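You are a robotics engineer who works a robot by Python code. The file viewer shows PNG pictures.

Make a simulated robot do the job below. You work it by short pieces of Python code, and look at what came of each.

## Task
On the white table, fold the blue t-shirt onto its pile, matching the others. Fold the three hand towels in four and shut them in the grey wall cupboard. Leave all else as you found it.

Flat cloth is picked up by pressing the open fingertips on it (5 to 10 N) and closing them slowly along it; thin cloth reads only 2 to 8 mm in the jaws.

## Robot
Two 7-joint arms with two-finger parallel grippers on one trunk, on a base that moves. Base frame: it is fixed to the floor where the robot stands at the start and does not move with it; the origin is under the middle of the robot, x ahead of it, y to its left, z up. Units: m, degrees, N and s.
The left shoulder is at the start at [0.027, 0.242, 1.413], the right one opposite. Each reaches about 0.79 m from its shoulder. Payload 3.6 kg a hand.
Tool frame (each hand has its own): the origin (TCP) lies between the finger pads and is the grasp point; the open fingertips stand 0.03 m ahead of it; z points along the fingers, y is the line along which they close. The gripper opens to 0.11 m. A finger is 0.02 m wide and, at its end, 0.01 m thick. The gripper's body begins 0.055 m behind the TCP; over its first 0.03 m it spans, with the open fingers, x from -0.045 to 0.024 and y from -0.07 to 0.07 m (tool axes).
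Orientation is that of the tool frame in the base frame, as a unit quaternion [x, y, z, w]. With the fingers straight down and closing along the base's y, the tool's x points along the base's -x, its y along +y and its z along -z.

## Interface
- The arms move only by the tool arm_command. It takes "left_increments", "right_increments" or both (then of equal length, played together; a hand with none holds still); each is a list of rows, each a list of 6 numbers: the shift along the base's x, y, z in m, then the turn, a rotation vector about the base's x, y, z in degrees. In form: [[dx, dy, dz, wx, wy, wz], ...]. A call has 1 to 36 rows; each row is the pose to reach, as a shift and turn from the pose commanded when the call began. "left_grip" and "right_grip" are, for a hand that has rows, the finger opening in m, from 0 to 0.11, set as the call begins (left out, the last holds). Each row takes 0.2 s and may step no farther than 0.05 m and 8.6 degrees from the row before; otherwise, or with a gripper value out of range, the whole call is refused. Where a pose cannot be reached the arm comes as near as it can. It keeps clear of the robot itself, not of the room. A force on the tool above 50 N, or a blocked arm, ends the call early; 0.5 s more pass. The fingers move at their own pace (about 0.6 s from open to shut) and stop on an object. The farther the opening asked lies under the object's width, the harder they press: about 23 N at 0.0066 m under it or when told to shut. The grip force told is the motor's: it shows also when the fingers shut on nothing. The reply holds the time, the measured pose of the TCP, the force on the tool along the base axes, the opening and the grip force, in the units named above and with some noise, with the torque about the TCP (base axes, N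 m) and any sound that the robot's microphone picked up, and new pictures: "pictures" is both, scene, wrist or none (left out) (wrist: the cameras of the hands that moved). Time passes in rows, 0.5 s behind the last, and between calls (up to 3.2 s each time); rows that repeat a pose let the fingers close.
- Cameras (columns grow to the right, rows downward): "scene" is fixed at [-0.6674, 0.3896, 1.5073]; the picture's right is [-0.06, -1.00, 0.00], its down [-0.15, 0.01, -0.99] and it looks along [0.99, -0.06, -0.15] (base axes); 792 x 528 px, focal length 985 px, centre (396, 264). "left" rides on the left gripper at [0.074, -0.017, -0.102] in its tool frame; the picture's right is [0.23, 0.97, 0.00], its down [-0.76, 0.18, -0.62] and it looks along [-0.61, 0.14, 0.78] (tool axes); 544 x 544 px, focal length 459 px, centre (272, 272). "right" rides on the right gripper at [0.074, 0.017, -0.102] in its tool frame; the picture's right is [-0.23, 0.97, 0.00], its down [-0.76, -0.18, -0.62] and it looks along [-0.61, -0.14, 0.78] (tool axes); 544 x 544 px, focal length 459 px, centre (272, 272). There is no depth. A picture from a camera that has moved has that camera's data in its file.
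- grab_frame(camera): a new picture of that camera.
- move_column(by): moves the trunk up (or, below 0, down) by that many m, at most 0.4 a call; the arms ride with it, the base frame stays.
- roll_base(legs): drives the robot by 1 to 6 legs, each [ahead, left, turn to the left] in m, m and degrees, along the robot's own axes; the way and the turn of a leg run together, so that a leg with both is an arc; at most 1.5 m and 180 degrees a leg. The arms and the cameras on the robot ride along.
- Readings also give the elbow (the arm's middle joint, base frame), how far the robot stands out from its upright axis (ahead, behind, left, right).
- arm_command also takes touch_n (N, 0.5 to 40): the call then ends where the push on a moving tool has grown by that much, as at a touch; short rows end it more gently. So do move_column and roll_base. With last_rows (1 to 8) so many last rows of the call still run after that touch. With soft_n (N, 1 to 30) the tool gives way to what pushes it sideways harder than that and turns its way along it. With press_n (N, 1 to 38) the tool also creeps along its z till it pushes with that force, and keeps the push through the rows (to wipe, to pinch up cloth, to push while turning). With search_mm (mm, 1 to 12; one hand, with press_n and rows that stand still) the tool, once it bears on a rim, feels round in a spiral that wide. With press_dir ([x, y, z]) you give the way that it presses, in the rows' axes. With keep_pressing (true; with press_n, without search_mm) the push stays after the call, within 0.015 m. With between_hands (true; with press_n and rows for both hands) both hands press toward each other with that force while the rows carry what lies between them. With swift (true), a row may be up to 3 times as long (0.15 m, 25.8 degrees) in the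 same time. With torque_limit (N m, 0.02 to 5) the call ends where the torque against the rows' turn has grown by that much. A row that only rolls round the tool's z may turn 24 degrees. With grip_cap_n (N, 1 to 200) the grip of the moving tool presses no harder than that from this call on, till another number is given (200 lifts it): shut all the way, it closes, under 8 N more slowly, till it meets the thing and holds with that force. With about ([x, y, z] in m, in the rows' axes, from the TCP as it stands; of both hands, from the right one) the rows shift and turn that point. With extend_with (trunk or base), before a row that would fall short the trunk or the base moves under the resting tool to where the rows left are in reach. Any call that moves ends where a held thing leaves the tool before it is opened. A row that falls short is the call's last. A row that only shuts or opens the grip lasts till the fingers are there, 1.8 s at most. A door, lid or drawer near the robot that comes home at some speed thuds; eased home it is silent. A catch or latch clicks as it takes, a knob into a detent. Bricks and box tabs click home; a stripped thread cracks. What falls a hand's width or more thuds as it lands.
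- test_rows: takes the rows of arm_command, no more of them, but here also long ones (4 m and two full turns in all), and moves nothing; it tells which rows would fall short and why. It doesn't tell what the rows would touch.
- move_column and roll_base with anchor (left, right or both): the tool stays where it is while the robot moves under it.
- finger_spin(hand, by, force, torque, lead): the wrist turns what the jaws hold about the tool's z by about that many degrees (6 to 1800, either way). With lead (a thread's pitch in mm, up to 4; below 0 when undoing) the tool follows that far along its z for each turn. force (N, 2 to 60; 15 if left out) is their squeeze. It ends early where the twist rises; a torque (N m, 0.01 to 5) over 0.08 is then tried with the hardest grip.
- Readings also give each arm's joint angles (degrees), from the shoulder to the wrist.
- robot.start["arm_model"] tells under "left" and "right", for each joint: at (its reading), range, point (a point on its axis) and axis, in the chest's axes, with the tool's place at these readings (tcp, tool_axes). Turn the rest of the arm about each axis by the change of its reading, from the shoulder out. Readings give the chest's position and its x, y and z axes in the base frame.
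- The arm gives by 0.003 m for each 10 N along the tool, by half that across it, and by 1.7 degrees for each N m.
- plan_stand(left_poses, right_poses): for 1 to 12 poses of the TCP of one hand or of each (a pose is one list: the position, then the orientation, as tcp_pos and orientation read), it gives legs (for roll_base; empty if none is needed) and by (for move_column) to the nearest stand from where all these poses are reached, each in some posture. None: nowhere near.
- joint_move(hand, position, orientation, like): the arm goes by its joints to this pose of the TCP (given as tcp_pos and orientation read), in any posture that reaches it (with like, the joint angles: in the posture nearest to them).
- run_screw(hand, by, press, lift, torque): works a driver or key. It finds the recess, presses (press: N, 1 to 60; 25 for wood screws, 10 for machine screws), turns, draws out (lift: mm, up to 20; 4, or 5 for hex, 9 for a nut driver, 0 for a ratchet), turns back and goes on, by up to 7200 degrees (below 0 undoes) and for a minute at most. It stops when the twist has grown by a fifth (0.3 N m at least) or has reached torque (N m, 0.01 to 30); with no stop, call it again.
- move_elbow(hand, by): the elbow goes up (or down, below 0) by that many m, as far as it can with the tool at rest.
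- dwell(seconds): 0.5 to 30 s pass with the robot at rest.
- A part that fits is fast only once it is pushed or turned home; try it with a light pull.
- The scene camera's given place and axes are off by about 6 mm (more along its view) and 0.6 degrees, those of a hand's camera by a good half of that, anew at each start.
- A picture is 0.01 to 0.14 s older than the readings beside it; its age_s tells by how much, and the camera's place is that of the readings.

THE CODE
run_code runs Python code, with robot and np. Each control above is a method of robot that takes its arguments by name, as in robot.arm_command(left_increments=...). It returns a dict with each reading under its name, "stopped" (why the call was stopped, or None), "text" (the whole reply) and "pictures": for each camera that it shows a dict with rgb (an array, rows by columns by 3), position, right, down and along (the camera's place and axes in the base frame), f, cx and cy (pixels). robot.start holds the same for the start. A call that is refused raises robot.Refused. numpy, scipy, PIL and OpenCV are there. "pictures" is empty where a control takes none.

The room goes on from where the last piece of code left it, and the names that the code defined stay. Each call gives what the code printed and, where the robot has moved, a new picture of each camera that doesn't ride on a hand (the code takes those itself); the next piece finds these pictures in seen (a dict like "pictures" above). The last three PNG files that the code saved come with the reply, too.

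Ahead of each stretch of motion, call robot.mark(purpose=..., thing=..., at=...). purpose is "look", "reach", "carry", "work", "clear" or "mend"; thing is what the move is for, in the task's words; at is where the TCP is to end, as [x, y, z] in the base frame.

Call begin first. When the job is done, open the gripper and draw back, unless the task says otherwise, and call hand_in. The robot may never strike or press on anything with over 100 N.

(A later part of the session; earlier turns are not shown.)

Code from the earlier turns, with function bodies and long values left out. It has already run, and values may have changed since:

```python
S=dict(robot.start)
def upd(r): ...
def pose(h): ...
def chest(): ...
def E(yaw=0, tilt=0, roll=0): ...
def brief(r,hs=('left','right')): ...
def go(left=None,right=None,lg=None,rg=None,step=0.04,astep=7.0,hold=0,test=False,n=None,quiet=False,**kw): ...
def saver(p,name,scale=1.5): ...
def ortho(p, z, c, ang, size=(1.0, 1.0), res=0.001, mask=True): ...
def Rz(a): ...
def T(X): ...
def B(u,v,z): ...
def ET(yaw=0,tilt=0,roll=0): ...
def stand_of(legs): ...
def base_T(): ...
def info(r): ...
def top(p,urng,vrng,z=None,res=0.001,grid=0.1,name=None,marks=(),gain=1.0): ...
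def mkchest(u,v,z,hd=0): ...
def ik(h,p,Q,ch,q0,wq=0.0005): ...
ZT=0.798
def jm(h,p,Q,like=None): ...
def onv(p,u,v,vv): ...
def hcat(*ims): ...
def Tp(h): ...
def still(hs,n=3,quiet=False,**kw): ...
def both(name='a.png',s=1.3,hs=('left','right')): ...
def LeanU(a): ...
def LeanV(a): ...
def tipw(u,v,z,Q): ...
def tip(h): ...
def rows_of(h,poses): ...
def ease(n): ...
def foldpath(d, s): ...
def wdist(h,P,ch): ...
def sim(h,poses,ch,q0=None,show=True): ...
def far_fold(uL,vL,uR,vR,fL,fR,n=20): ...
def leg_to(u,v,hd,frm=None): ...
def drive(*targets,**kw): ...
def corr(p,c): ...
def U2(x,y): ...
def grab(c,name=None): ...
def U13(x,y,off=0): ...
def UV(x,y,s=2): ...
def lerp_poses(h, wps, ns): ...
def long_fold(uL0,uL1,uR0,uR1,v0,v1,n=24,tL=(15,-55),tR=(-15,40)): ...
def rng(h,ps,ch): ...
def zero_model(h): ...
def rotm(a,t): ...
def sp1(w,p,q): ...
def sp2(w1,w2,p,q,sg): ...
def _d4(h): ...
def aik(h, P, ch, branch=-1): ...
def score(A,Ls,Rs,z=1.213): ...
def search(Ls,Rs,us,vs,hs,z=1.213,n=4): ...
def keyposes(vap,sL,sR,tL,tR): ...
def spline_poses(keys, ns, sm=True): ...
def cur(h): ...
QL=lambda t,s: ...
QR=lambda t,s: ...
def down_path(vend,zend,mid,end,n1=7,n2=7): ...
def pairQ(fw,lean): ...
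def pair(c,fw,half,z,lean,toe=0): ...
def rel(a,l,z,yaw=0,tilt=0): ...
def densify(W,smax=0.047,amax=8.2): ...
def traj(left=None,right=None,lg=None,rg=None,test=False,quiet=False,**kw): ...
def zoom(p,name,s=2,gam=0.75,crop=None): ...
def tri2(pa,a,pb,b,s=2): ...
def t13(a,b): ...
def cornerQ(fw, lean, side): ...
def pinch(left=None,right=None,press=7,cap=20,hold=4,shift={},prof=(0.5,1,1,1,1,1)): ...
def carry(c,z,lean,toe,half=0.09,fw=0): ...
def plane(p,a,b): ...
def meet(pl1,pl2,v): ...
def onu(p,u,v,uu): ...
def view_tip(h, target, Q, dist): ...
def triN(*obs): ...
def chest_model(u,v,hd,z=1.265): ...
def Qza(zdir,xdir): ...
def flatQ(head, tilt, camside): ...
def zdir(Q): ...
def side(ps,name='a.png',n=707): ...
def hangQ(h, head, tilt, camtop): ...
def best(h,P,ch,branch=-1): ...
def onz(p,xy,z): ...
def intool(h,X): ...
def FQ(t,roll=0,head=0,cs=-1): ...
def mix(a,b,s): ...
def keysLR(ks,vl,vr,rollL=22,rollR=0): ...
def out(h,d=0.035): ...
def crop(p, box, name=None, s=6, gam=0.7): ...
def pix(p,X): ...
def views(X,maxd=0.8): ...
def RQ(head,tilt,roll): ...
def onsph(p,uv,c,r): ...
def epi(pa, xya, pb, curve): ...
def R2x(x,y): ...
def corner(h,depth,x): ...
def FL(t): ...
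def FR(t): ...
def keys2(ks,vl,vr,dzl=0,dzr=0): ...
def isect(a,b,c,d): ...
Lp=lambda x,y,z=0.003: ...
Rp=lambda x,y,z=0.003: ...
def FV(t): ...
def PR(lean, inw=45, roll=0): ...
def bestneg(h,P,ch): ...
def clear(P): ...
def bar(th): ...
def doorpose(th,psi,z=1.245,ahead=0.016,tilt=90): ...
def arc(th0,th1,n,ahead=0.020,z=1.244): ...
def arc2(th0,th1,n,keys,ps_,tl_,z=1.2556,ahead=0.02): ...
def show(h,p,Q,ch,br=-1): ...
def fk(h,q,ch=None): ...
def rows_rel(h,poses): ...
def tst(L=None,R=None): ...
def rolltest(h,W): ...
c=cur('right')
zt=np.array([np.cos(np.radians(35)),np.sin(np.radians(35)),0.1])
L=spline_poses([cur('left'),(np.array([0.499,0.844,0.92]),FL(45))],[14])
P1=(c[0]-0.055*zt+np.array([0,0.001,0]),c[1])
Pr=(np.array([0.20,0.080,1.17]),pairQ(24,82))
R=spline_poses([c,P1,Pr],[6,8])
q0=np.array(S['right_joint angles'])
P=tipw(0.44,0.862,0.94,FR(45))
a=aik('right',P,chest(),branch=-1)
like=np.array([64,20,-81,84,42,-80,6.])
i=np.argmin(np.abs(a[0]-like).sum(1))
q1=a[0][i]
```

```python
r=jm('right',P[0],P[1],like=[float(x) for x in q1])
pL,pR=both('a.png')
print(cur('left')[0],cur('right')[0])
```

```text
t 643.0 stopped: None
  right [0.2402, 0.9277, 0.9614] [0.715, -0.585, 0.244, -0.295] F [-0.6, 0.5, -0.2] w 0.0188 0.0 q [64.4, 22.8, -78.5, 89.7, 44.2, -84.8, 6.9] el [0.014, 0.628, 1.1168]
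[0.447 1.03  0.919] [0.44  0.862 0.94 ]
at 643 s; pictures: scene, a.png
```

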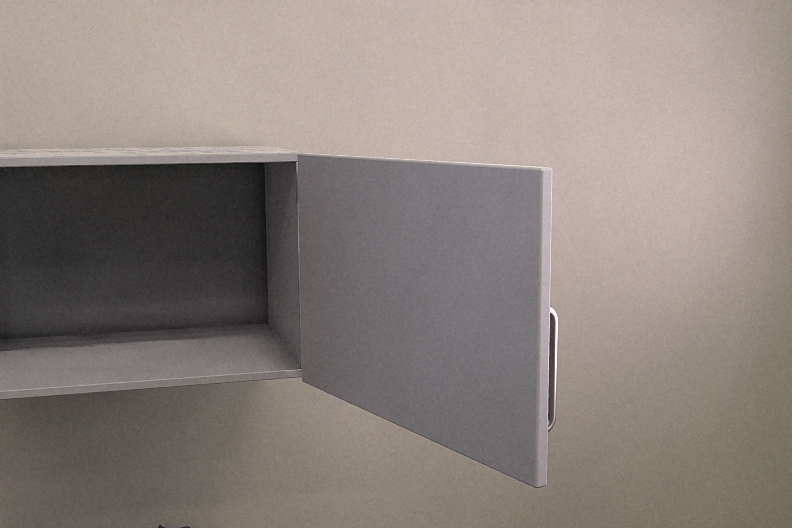

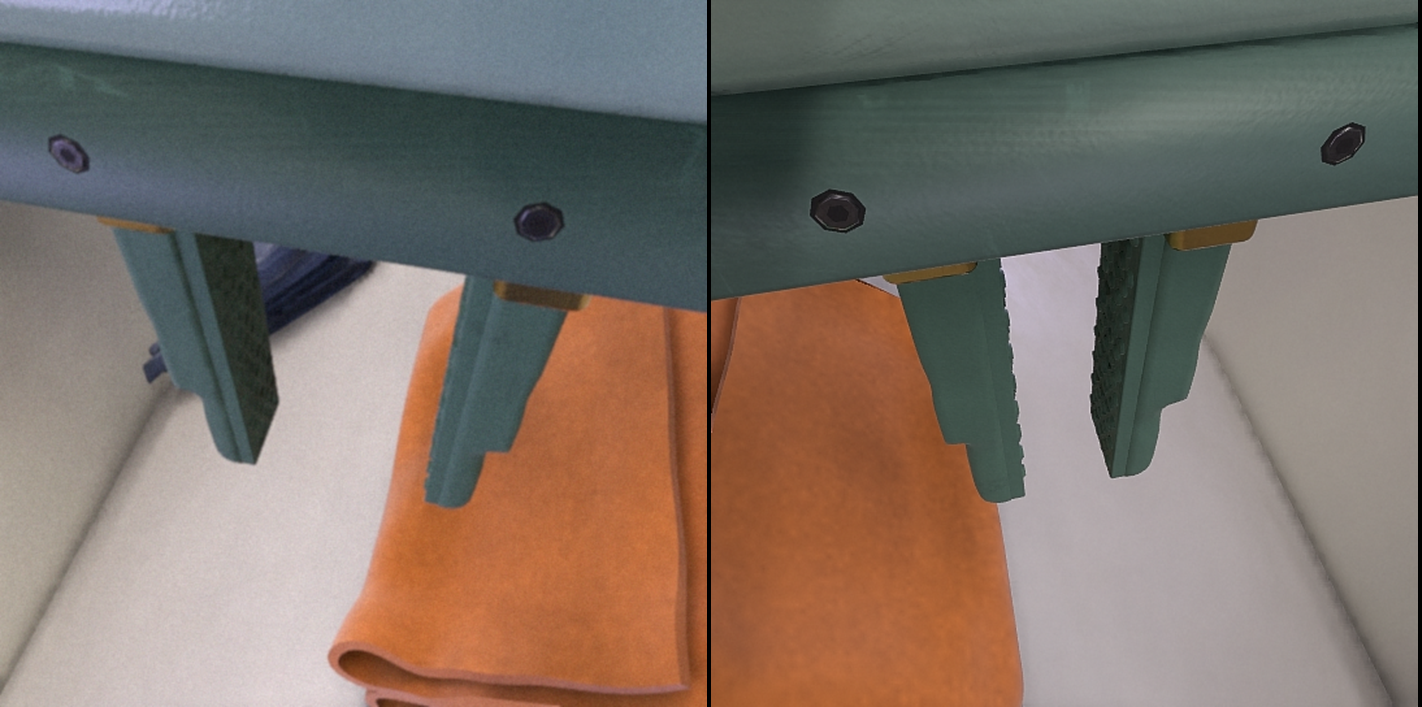

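```python
def slide_towel(uL,vL,uR,vR,dL,dR,thing,n_app=6,via=None,z0=0.838):
    PL=(np.array([uL,vL,z0]),FL(45)); PR=(np.array([uR,vR,z0]),FR(45))
    L=spline_poses([cur('left'),PL],[n_app]); R=spline_poses([cur('right'),PR],[n_app])
    r=traj(left=L,right=R,lg=0.04,rg=0.04)
    if r['stopped']: return r
    robot.mark(purpose="work",thing=thing,at=[float(x) for x in tipw(uR+dR[0],vR+dR[1],0.83,FR(45))[0]])
    n=12; s=np.linspace(0,1,n+1)[1:]; s=s*s*(3-2*s); s=np.concatenate([np.zeros(4),s])
    def rows(d):
        D=B(d[0],d[1],0)-B(0,0,0)
        return [[float(D[0]*k),float(D[1]*k),0,0,0,0] for k in s]
    r=robot.arm_command(left_increments=rows(dL),right_increments=rows(dR),press_n=3,press_dir=[0,0,-1]); upd(r); brief(r)
    return r
r=slide_towel(0.482,1.024,0.482,0.868,(-0.162,0),(-0.158,0),"orange hand towel")
pL,pR=both('a.png')
print(cur('left')[0],cur('right')[0])
```

```text
t 644.7 stopped: None
  left [0.2489, 1.0949, 0.859] [0.586, 0.714, 0.296, 0.243] F [-0.6, 1.0, -0.7] w 0.04 0.1 q [61.2, 10.5, -84.3, 59.2, 31.6, -59.2, -0.2] el [-0.1078, 1.2222, 1.0931]
  right [0.2792, 0.9422, 0.8589] [0.715, -0.585, 0.24, -0.297] F [-0.6, 0.5, 0.2] w 0.04 0.1 q [60.3, 11.9, -82.8, 60.6, 31.3, -59.7, -0.7] el [-0.0001, 0.6851, 1.0901]
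  ! left joints allow a turn about the tool's z of: [210.0, -220.0]
  ! right joints allow a turn about the tool's z of: [220.0, -210.0]
t 648.4 stopped: None
  left [0.0907, 1.0626, 0.8518] [0.584, 0.714, 0.301, 0.242] F [1.0, 0.2, 3.6] w 0.0389 0.0 q [44.2, 23.8, -81.5, 99.0, 23.4, -89.1, 18.8] el [-0.191, 1.278, 1.0362]
  right [0.1247, 0.9106, 0.8537] [0.714, -0.585, 0.24, -0.3] F [0.2, 2.1, 2.7] w 0.0394 0.1 q [43.7, 25.3, -80.2, 99.9, 23.4, -87.7, 17.9] el [-0.0541, 0.601, 1.0369]
  ! left joints allow a turn about the tool's z of: [240.0, -170.0]
  ! right joints allow a turn about the tool's z of: [170.0, -240.0]
[0.32  1.024 0.831] [0.324 0.868 0.833]
at 649 s; pictures: scene, a.png
```

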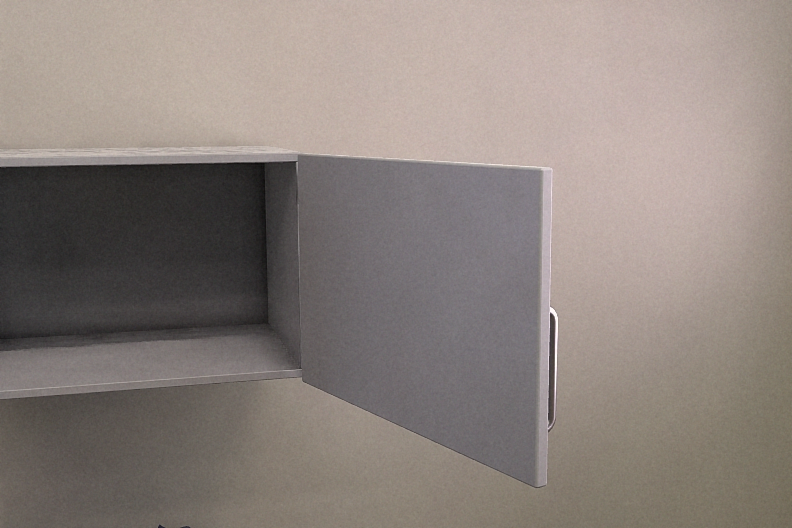

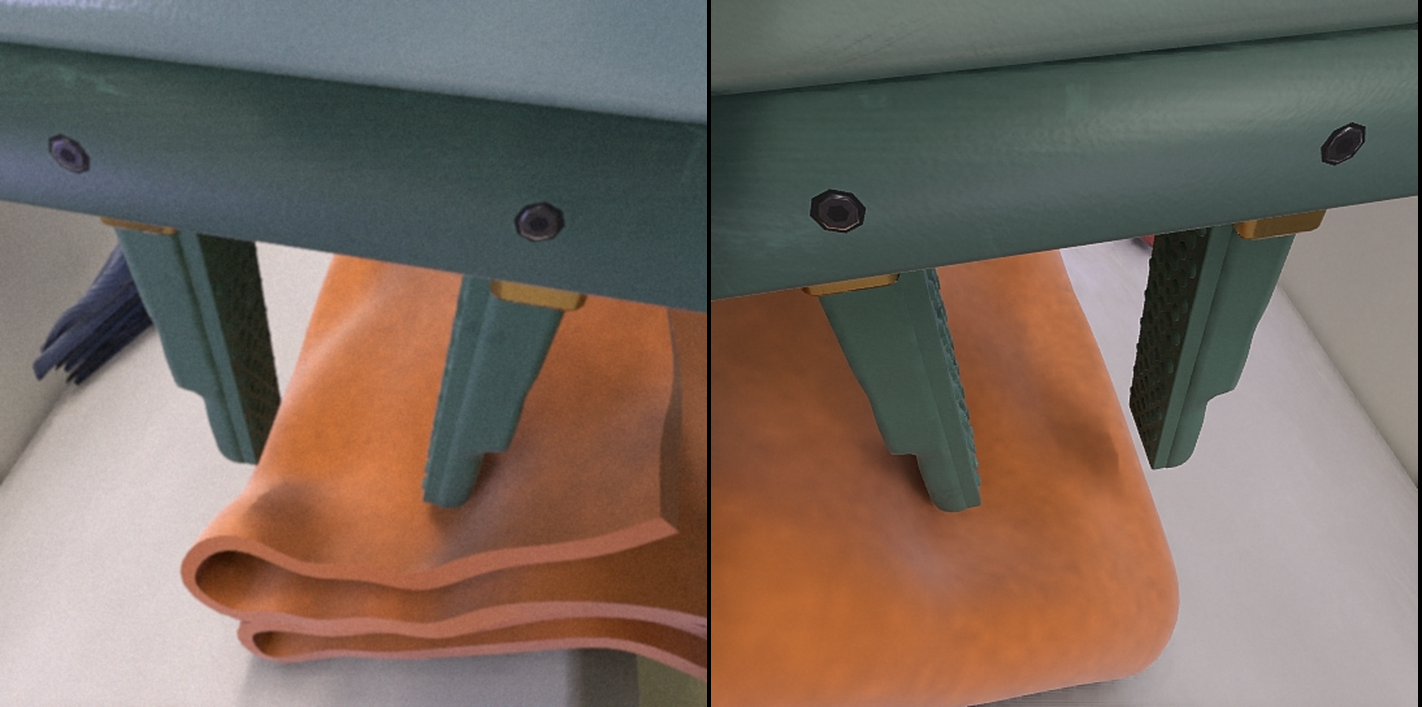

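```python
def onv13(p,x,y,vv,right=False):
    a=U13(x-(711 if right else 0),y); return np.round(onv(p,*a,vv),3)
print(Lp(583,690,ZT),Lp(636,690,ZT-0.03))
for xy in [(672,528),(707,618),(707,672),(185,570),(240,635),(430,655),(600,640)]:
    print(xy,onv13(pL,*xy,1.06),onv13(pL,*xy,1.065))
print(Lp(430,660,ZT+0.001),Lp(270,660,ZT+0.001))
zoom(pL,'z.png')
```

```text
[-0.172  1.258  1.596] [-0.098  1.254  1.566]
(672, 528) [0.241 1.06  0.841] [0.237 1.065 0.852]
(707, 618) [0.249 1.06  0.813] [0.244 1.065 0.827]
(707, 672) [0.26  1.06  0.786] [0.253 1.065 0.804]
(185, 570) [0.342 1.06  0.849] [0.323 1.065 0.858]
(240, 635) [0.38  1.06  0.807] [0.355 1.065 0.822]
(430, 655) [0.319 1.06  0.792] [0.303 1.065 0.81 ]
(600, 640) [0.27  1.06  0.803] [0.262 1.065 0.819]
[-0.401  1.285  1.597] [-0.778  1.276  1.597]
at 649 s; pictures: z.png
```

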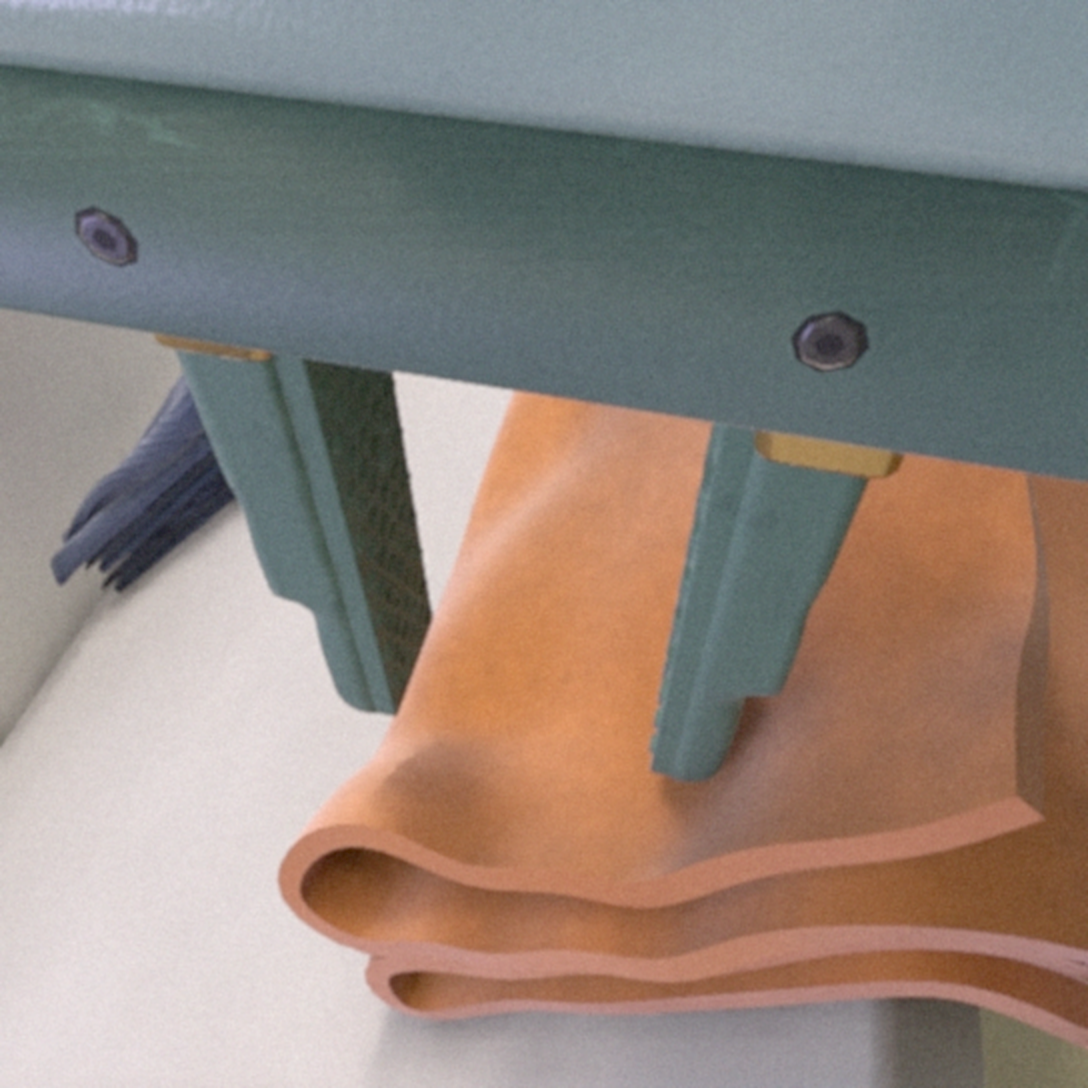

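```python
pL,pR=both('a.png')
print(cur('left')[0],cur('right')[0],base_T())
print('edge',Lp(572,690,0.0),Lp(583,690,-0.002),Lp(636,690,-0.03))
print('towel end',Lp(430,660,0.001),Lp(270,660,0.001))
```

```text
[0.32  1.024 0.831] [0.324 0.868 0.833] (array([-0.174,  0.948]), 0.4)
edge [0.279 1.067 0.798] [0.278 1.066 0.796] [0.281 1.059 0.768]
towel end [0.313 1.063 0.799] [0.373 1.064 0.799]
at 649 s; pictures: a.png
```

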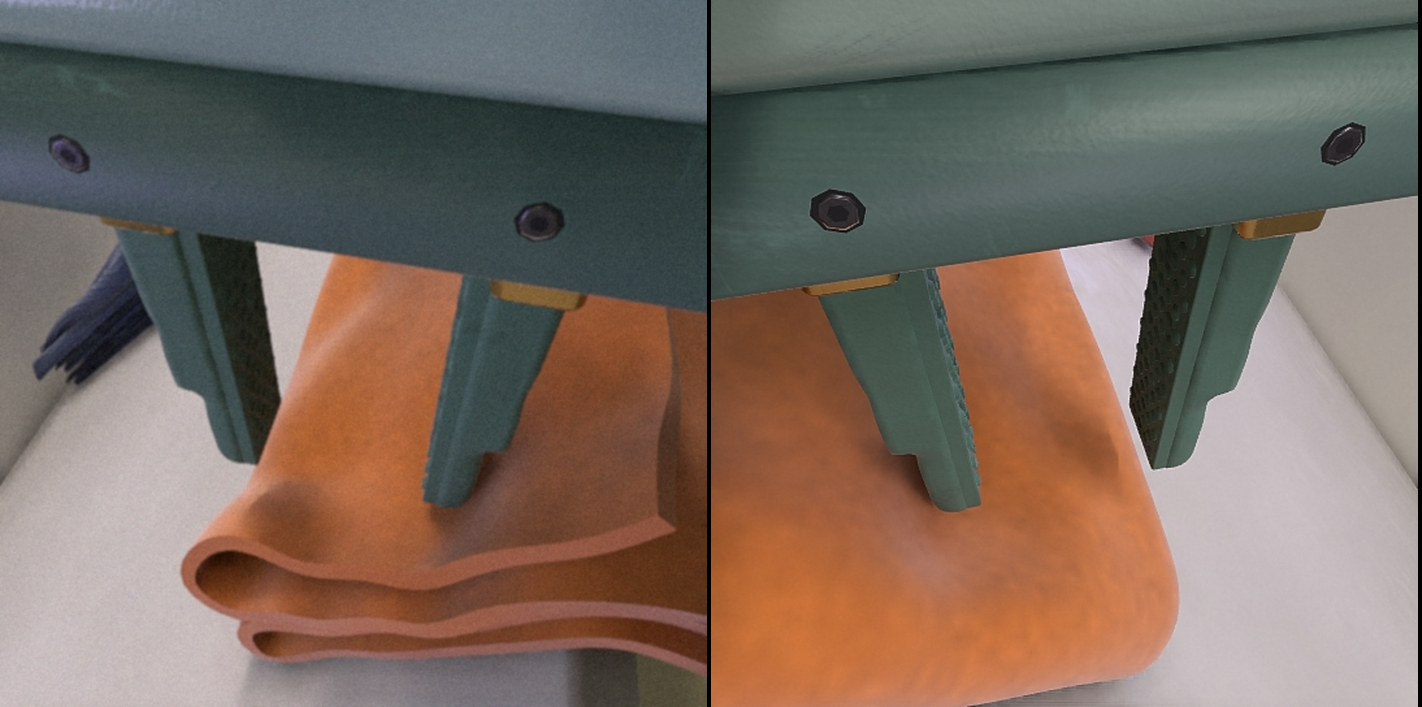

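```python
def round_edge(h,v,uend=0.19,zend=0.80):
    c=cur(h); F=FL if h=='left' else FR
    return spline_poses([c,(np.array([c[0][0]-0.03,c[0][1],c[0][2]+0.035]),F(50)),(np.array([0.205,v,0.858]),F(72)),(np.array([uend,v,zend]),F(90))],[3,4,5])
R=round_edge('right',0.868)
traj(right=R,test=True)
for p,Q in R:
    lo=p+Q.apply([0,0,0.03]); y=Q.as_matrix()[:,1]; y=y if y[2]<0 else -y
    print(np.round(T(lo+0.03*y),3),end=' ')
```

```text
13 every row is in reach
[0.3   0.868 0.82 ] [0.292 0.868 0.835] [0.28  0.868 0.843] [0.267 0.868 0.843] [0.244 0.868 0.84 ] [0.218 0.868 0.836] [0.2   0.868 0.832] [0.194 0.868 0.827] [0.191 0.868 0.819] [0.189 0.868 0.807] [0.189 0.868 0.794] [0.189 0.868 0.778] [0.19  0.868 0.77 ]
at 649 s; pictures: scene
```

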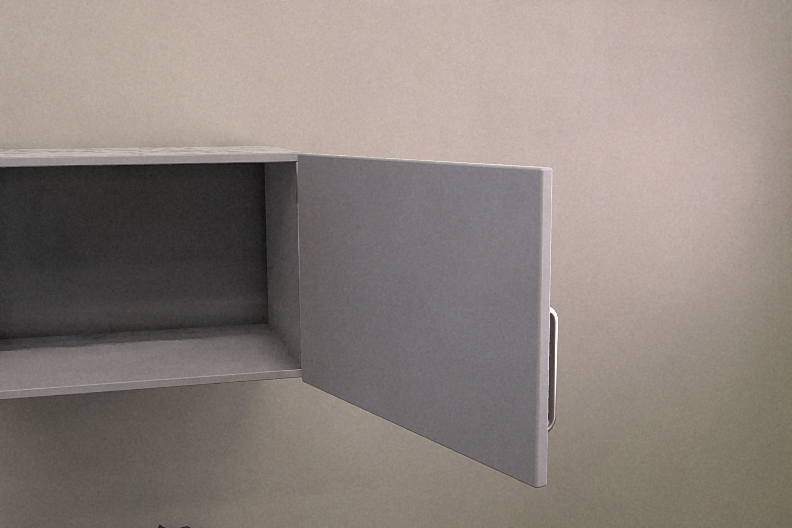

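```python
def round_edge(h,v,uend=0.19,zend=0.80):
    c=cur(h); F=FL if h=='left' else FR
    return spline_poses([c,(np.array([c[0][0]-0.03,c[0][1],c[0][2]+0.045]),F(50)),(np.array([0.205,v,0.866]),F(72)),(np.array([uend,v,zend]),F(90))],[3,4,5])
R=round_edge('right',0.868)
robot.mark(purpose="reach",thing="orange hand towel",at=[float(x) for x in tipw(0.272,0.868,0.805,FR(90))[0]])
r=traj(right=R)
pL,pR=both('a.png'); zoom(pR,'z.png')
print(cur('right')[0])
```

```text
t 652.5 stopped: None
  right [-0.0136, 0.8822, 0.7976] [0.548, -0.451, 0.448, -0.544] F [-0.8, 1.3, -1.6] w 0.04 0.0 q [21.0, 18.6, -97.0, 79.0, -39.6, -108.1, 65.1] el [-0.167, 0.614, 0.969]
  ! right joints allow a turn about the tool's z of: [120.0, -290.0]
[0.191 0.867 0.797]
at 653 s; pictures: scene, a.png, z.png
```

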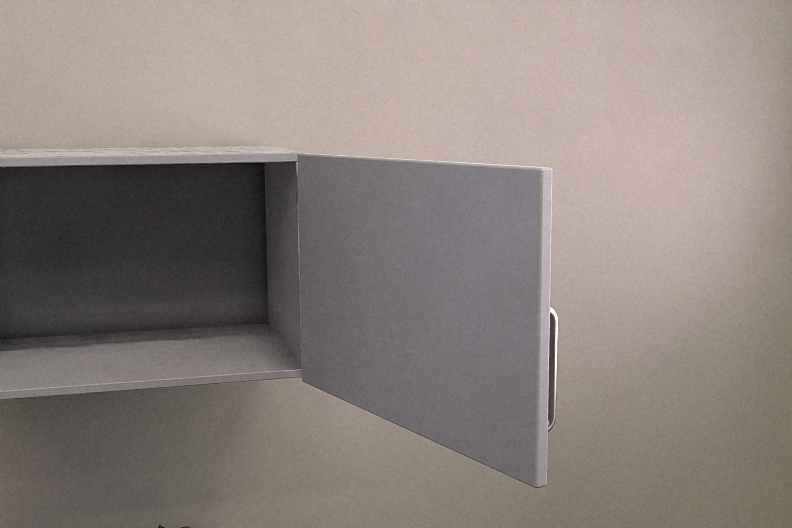

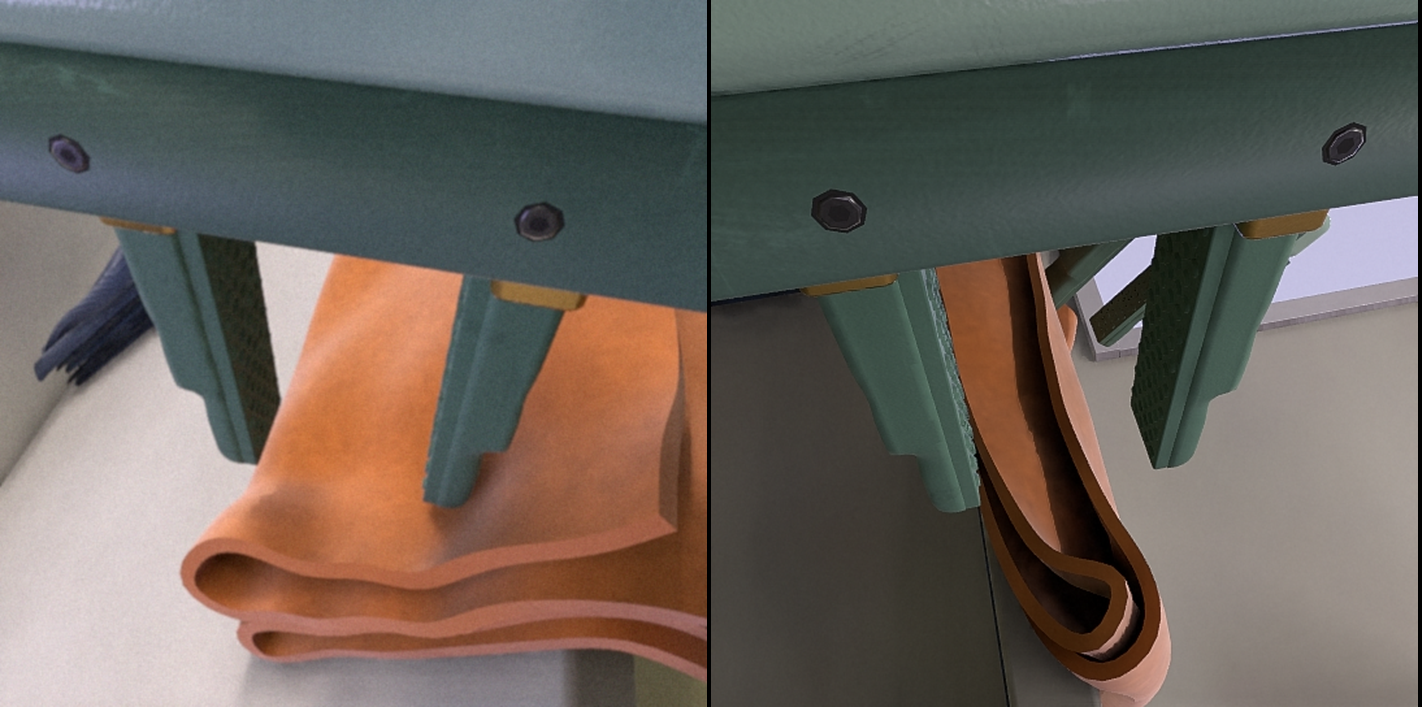

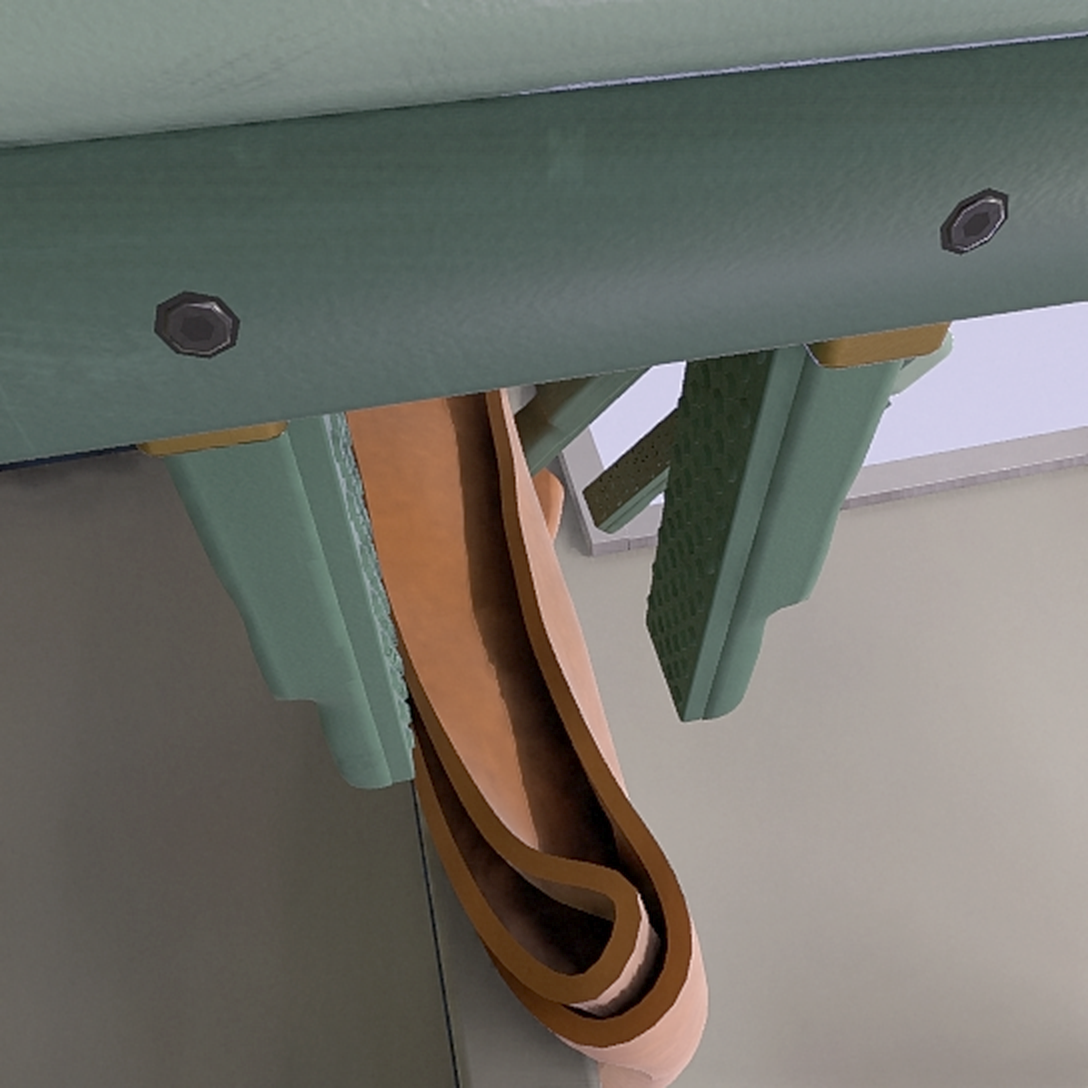

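```python
for xy in [(420,750),(440,840),(500,945),(580,1000),(410,680)]:
    print('low',xy,np.round(onu(pR,*UV(*xy),0.225),3))
for xy in [(505,500),(560,690),(640,820),(690,940),(590,1045)]:
    print('top',xy,np.round(onu(pR,*UV(*xy),0.245),3))
print('table',np.round(onu(pR,*UV(598,1080),0.278),3),np.round(onu(pR,*UV(456,1080),0.278),3),np.round(onu(pR,*UV(418,800),0.278),3))
```

```text
low (420, 750) [0.225 0.879 0.777]
low (440, 840) [0.225 0.861 0.778]
low (500, 945) [0.225 0.841 0.785]
low (580, 1000) [0.225 0.83  0.796]
low (410, 680) [0.225 0.895 0.777]
top (505, 500) [0.245 0.955 0.809]
top (560, 690) [0.245 0.896 0.809]
top (640, 820) [0.245 0.863 0.818]
top (690, 940) [0.245 0.839 0.82 ]
top (590, 1045) [0.245 0.826 0.797]
table [0.278 0.825 0.8  ] [0.278 0.832 0.772] [0.278 0.893 0.773]
at 653 s; pictures: none, as the robot has not moved
```

```python
R=spline_poses([cur('right'),(np.array([0.215,0.868,0.799]),FR(90)),(np.array([0.273,0.868,0.801]),FR(90))],[2,4])
r=traj(right=R,rg=0.075)
pR1=grab('right'); zoom(pR1,'z.png')
print(cur('right')[0])
```

```text
t 654.4 stopped: None
  right [0.0664, 0.8994, 0.8014] [0.548, -0.446, 0.448, -0.548] F [-1.0, 1.3, -1.8] w 0.0748 0.1 q [29.9, 16.4, -96.8, 72.4, -36.9, -99.1, 64.1] el [-0.1241, 0.6349, 0.9821]
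  ! right joints allow a turn about the tool's z of: [120.0, -270.0]
[0.273 0.869 0.801]
at 654 s; pictures: scene, z.png
```

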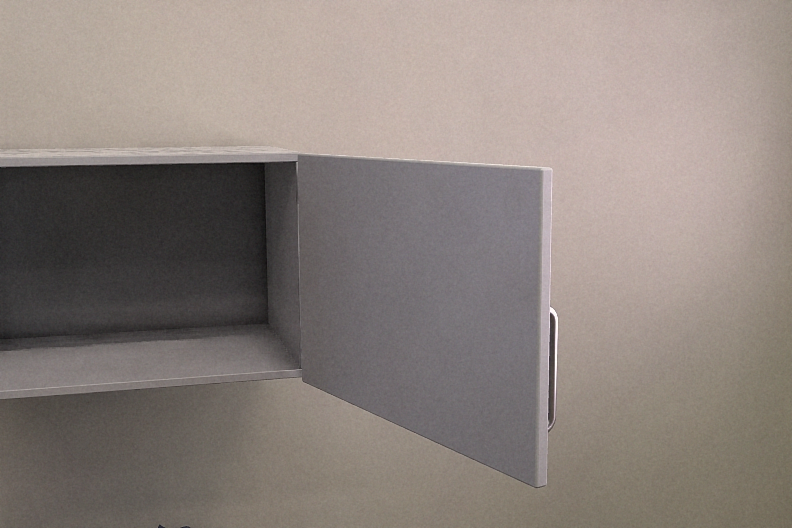

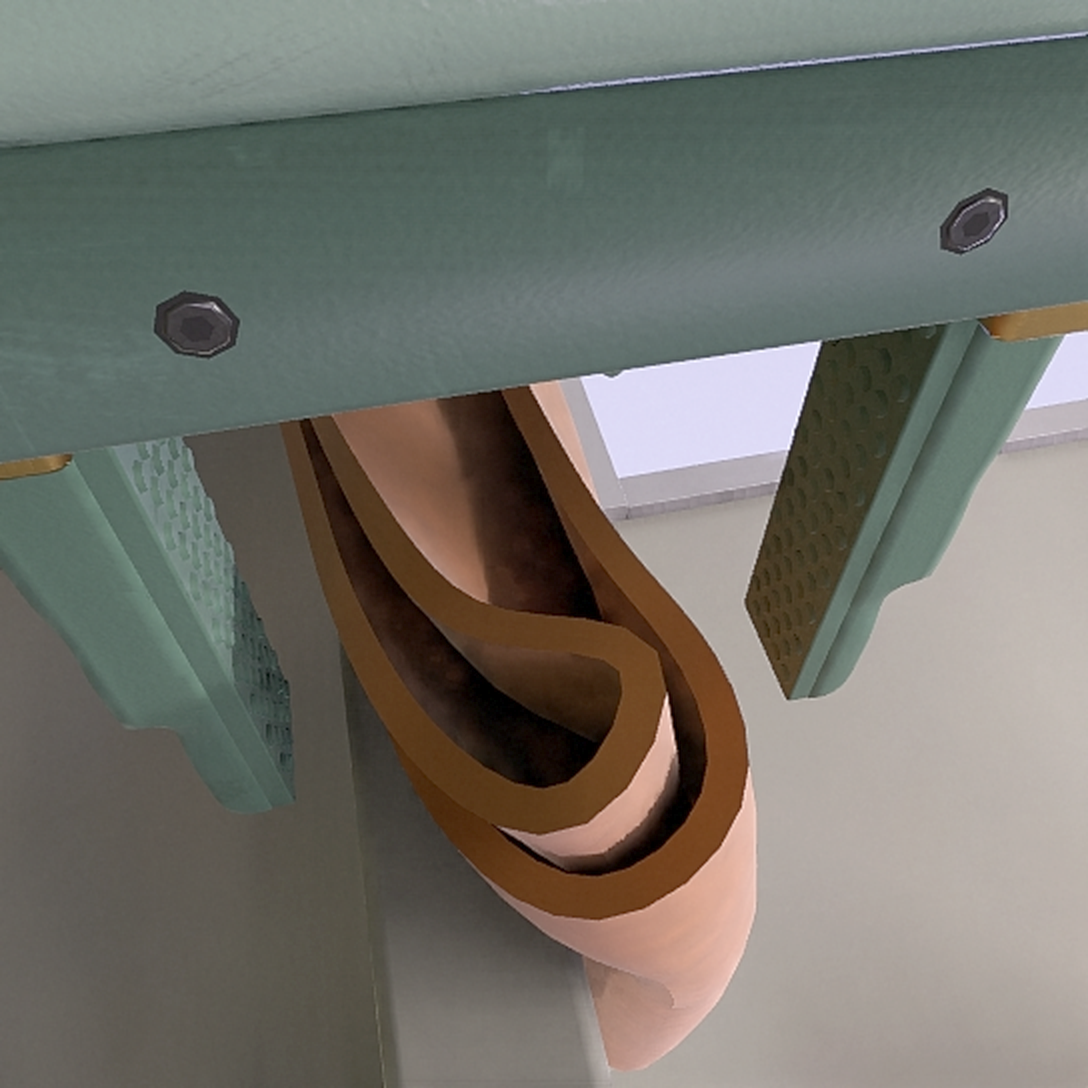

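```python
Lr=round_edge('left',1.026)
L=[pose('left')]*3+Lr
R=spline_poses([cur('right'),(np.array([0.273,0.868,0.806]),FR(90))],[3]); R=R+[R[-1]]*(len(L)-len(R))
traj(left=L,right=R,test=True)
r=traj(left=L,right=R,rg=0.0)
pL,pR=both('a.png')
print(cur('left')[0],cur('right')[0])
```

```text
16 every row is in reach
t 658.7 stopped: None
  left [-0.0449, 1.0376, 0.7984] [0.452, 0.548, 0.546, 0.445] F [-1.0, 1.0, -1.2] w 0.04 0.0 q [22.1, 18.3, -98.5, 79.1, -38.5, -108.4, 64.8] el [-0.288, 1.228, 0.9699]
  right [0.0664, 0.8991, 0.806] [0.548, -0.448, 0.449, -0.546] F [-1.4, 1.2, -0.6] w 0.0107 21.1 q [29.9, 16.9, -96.4, 73.8, -36.5, -99.3, 63.1] el [-0.123, 0.6319, 0.9829]
  ! left joints allow a turn about the tool's z of: [290.0, -120.0]
  ! right joints allow a turn about the tool's z of: [120.0, -280.0]
[0.191 1.026 0.798] [0.273 0.868 0.806]
at 659 s; pictures: scene, a.png
```

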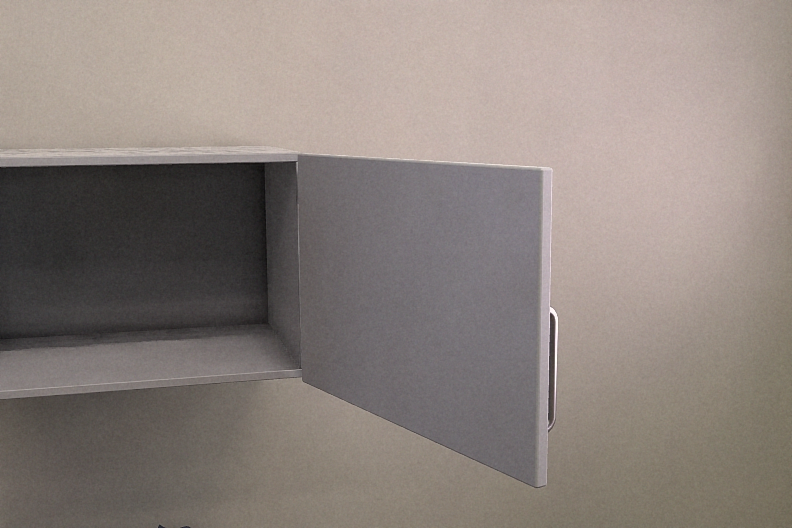

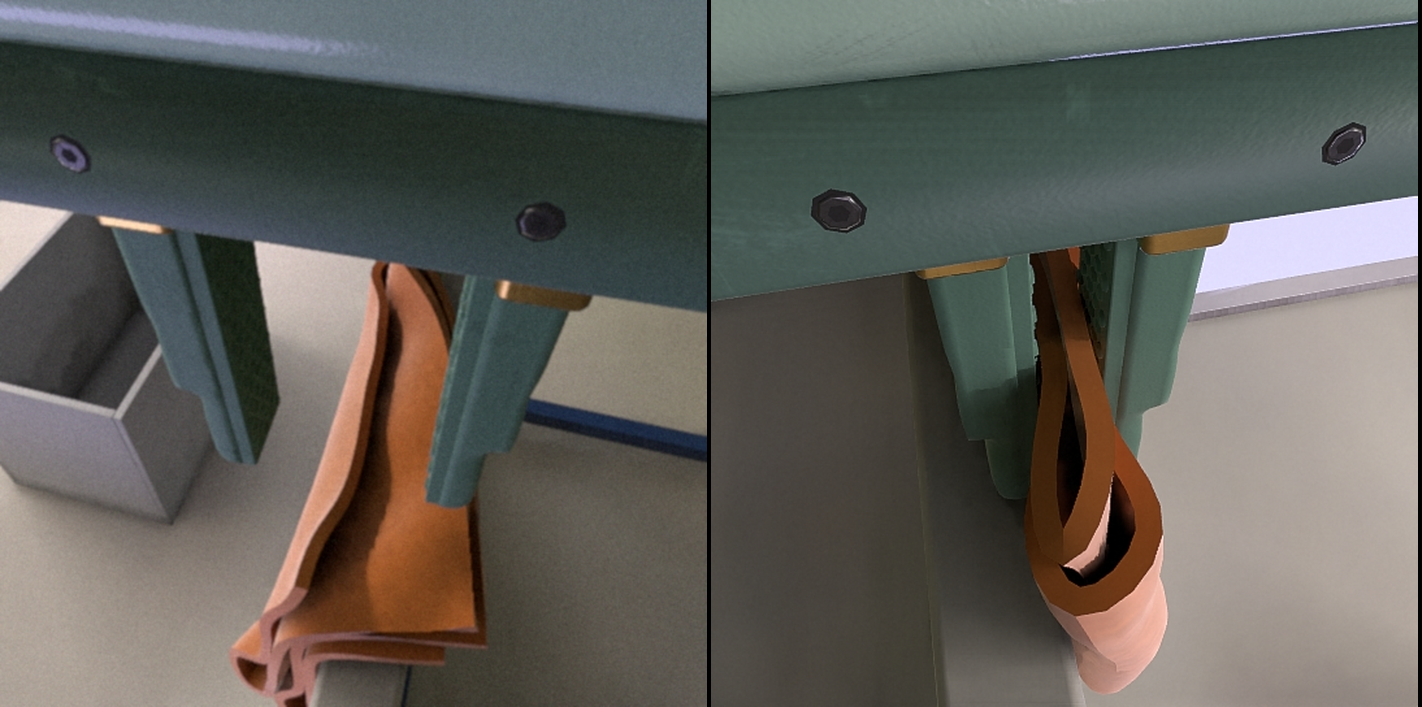

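```python
for xy in [(485,641),(477,628),(443,657),(303,590),(235,660),(312,680),(408,680)]:
    print(xy,onv13(pL,*xy,1.063),onv13(pL,*xy,1.058))
for xy in [(478,510),(470,510),(450,330)]:
    print(xy,np.round(onu(pL,*U13(*xy),0.245),3),np.round(onu(pL,*U13(*xy),0.235),3))
zoom(pL,'z.png')
```

```text
(485, 641) [0.19  1.063 0.761] [0.21  1.058 0.758]
(477, 628) [0.183 1.063 0.764] [0.201 1.058 0.761]
(443, 657) [0.212 1.063 0.767] [0.234 1.058 0.765]
(303, 590) [0.185 1.063 0.798] [0.203 1.058 0.801]
(235, 660) [0.285 1.063 0.829] [0.319 1.058 0.836]
(312, 680) [0.286 1.063 0.802] [0.319 1.058 0.805]
(408, 680) [0.247 1.063 0.772] [0.274 1.058 0.771]
(478, 510) [0.245 1.01  0.758] [0.235 1.014 0.759]
(470, 510) [0.245 1.01  0.761] [0.235 1.015 0.762]
(450, 330) [0.245 0.935 0.777] [0.235 0.944 0.777]
at 659 s; pictures: z.png
```

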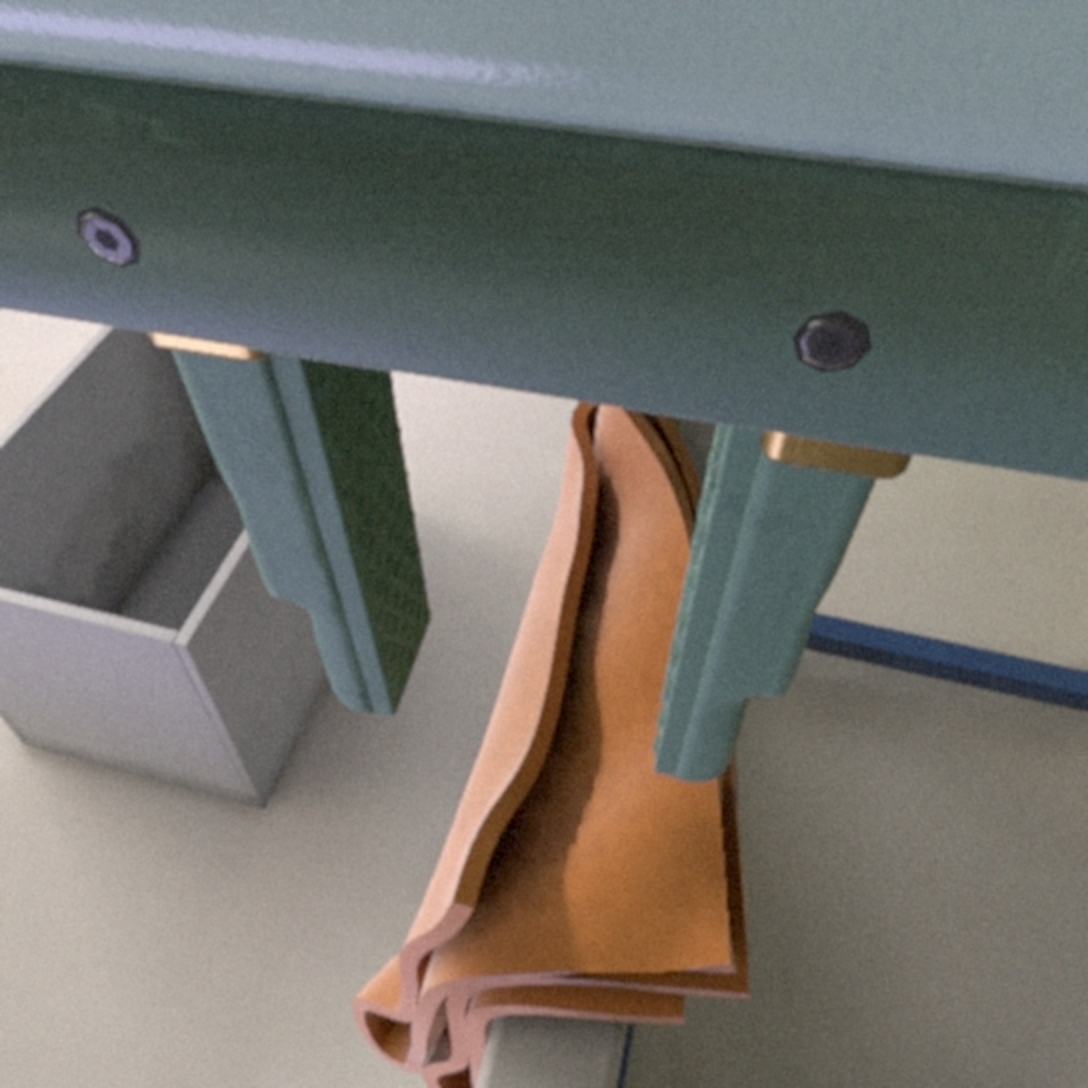

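```python
def scoop(h,v,w=0.088,zlow=0.743,back=0.258):
    F=FL if h=='left' else FR; k=w/2
    K=[cur(h)]+[(np.array([u,v,z+k]),F(90)) for u,z in [(0.215,zlow+0.001),(0.285,zlow),(0.272,0.761),(back,0.785),(back+0.003,0.797),(0.273,0.799)]]
    return spline_poses(K,[2,3,2,2,1,2])
L=scoop('left',1.026)
print([np.round(T(p+Q.apply([0,0,0.03]))[[0,2]]-[0,0.044],3) for p,Q in L])
traj(left=L,test=True)
```

```text
[array([0.195, 0.751]), array([0.208, 0.745]), array([0.226, 0.744]), array([0.256, 0.743]), array([0.281, 0.743]), array([0.284, 0.745]), array([0.276, 0.755]), array([0.268, 0.767]), array([0.26 , 0.779]), array([0.259, 0.792]), array([0.263, 0.798]), array([0.269, 0.799]), array([0.273, 0.799])]
13 every row is in reach
at 659 s; pictures: scene
```

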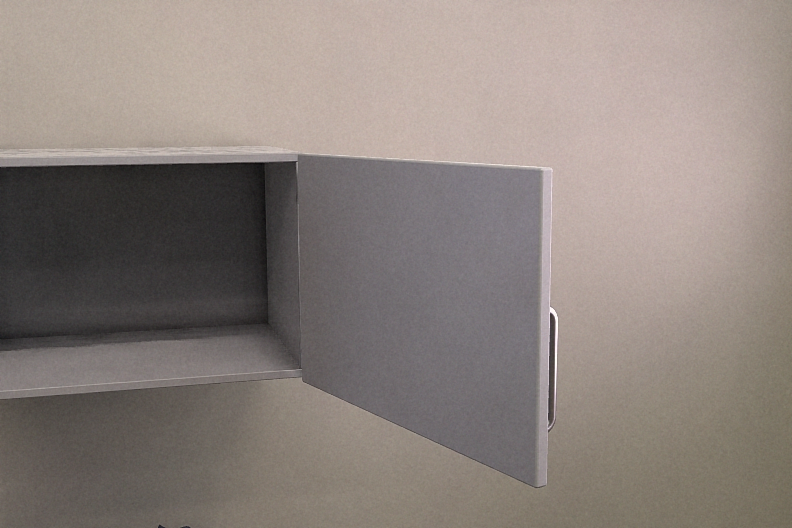

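```python
print(T(np.array(pL['position'])))
for vv in (1.058,1.060,1.062):
    print(vv,[pix(pL,(0.275,vv,z)) for z in (0.80,0.78,0.76)])
# bottom layer's left edge: bend, middle, end ; second layer likewise
for vv in (1.058,1.059,1.060):
    print(vv,[np.round(onv(pL,*UV(*xy),vv),3) for xy in [(485,1025),(520,1012),(590,1013),(683,1020)]])
for vv in (1.053,1.055,1.057):
    print(vv,[np.round(onv(pL,*UV(*xy),vv),3) for xy in [(462,1000),(500,982),(600,982),(748,993)]])
crop(pL,(400,900,800,1088),'c.png',s=6)
```

```text
[0.061 1.097 0.78 ]
1.058 [(493, 1013), (585, 1036), (681, 1060)]
1.06 [(490, 1023), (584, 1047), (680, 1071)]
1.062 [(488, 1034), (582, 1058), (678, 1082)]
1.058 [array([0.29 , 1.058, 0.802]), array([0.267, 1.058, 0.794]), array([0.253, 1.058, 0.78 ]), array([0.24 , 1.058, 0.764])]
1.059 [array([0.284, 1.059, 0.802]), array([0.262, 1.059, 0.794]), array([0.248, 1.059, 0.78 ]), array([0.235, 1.059, 0.764])]
1.06 [array([0.278, 1.06 , 0.801]), array([0.257, 1.06 , 0.793]), array([0.243, 1.06 , 0.78 ]), array([0.231, 1.06 , 0.765])]
1.053 [array([0.296, 1.053, 0.81 ]), array([0.269, 1.053, 0.799]), array([0.249, 1.053, 0.779]), array([0.233, 1.053, 0.754])]
1.055 [array([0.286, 1.055, 0.808]), array([0.26 , 1.055, 0.799]), array([0.241, 1.055, 0.779]), array([0.225, 1.055, 0.755])]
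1.057 [array([0.275, 1.057, 0.807]), array([0.25 , 1.057, 0.798]), array([0.232, 1.057, 0.779]), array([0.217, 1.057, 0.757])]
at 659 s; pictures: c.png
```

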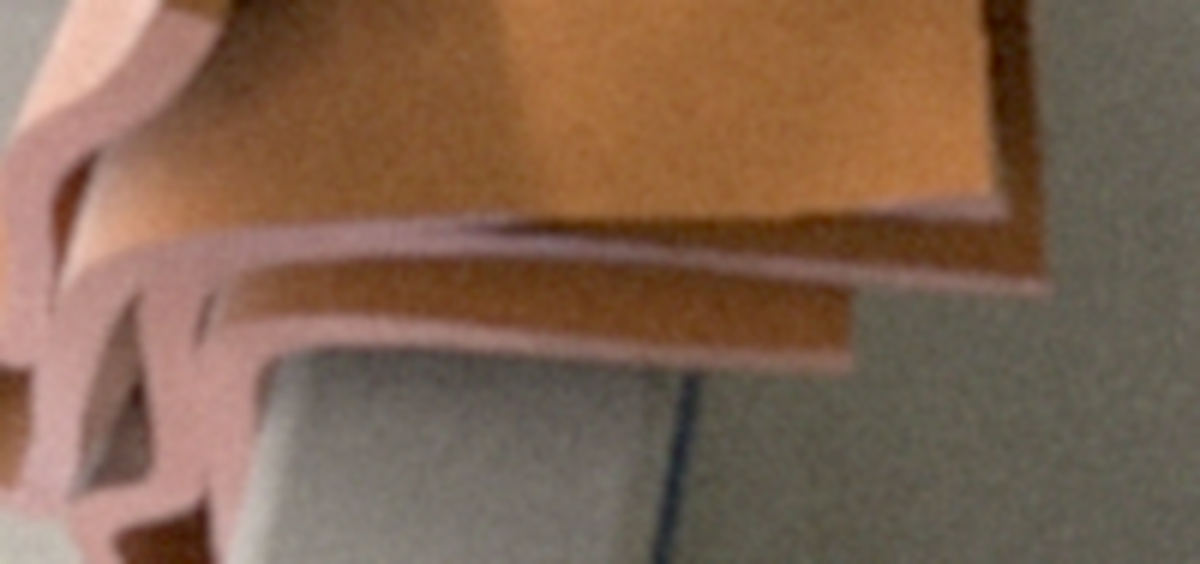

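```python
def scoop(h,v,w=0.088,zlow=0.743):
    F=FL if h=='left' else FR; k=w/2
    K=[cur(h)]+[(np.array([u,v,z+k]),F(90)) for u,z in [(0.208,zlow+0.001),(0.273,zlow+0.002),(0.262,0.782),(0.273,0.799)]]
    return spline_poses(K,[2,3,3,3])
L=scoop('left',1.026)
r=traj(left=L,lg=0.088)
pL,pR=both('a.png'); print(cur('left')[0])
```

```text
t 661.5 stopped: None
  left [0.0356, 1.0536, 0.8434] [0.443, 0.548, 0.55, 0.448] F [-0.9, 0.6, -1.4] w 0.0884 0.2 q [32.6, 19.7, -96.9, 83.9, -32.8, -102.5, 58.3] el [-0.239, 1.2461, 0.992]
  ! left joints allow a turn about the tool's z of: [280.0, -130.0]
[0.273 1.026 0.844]
at 662 s; pictures: scene, a.png
```

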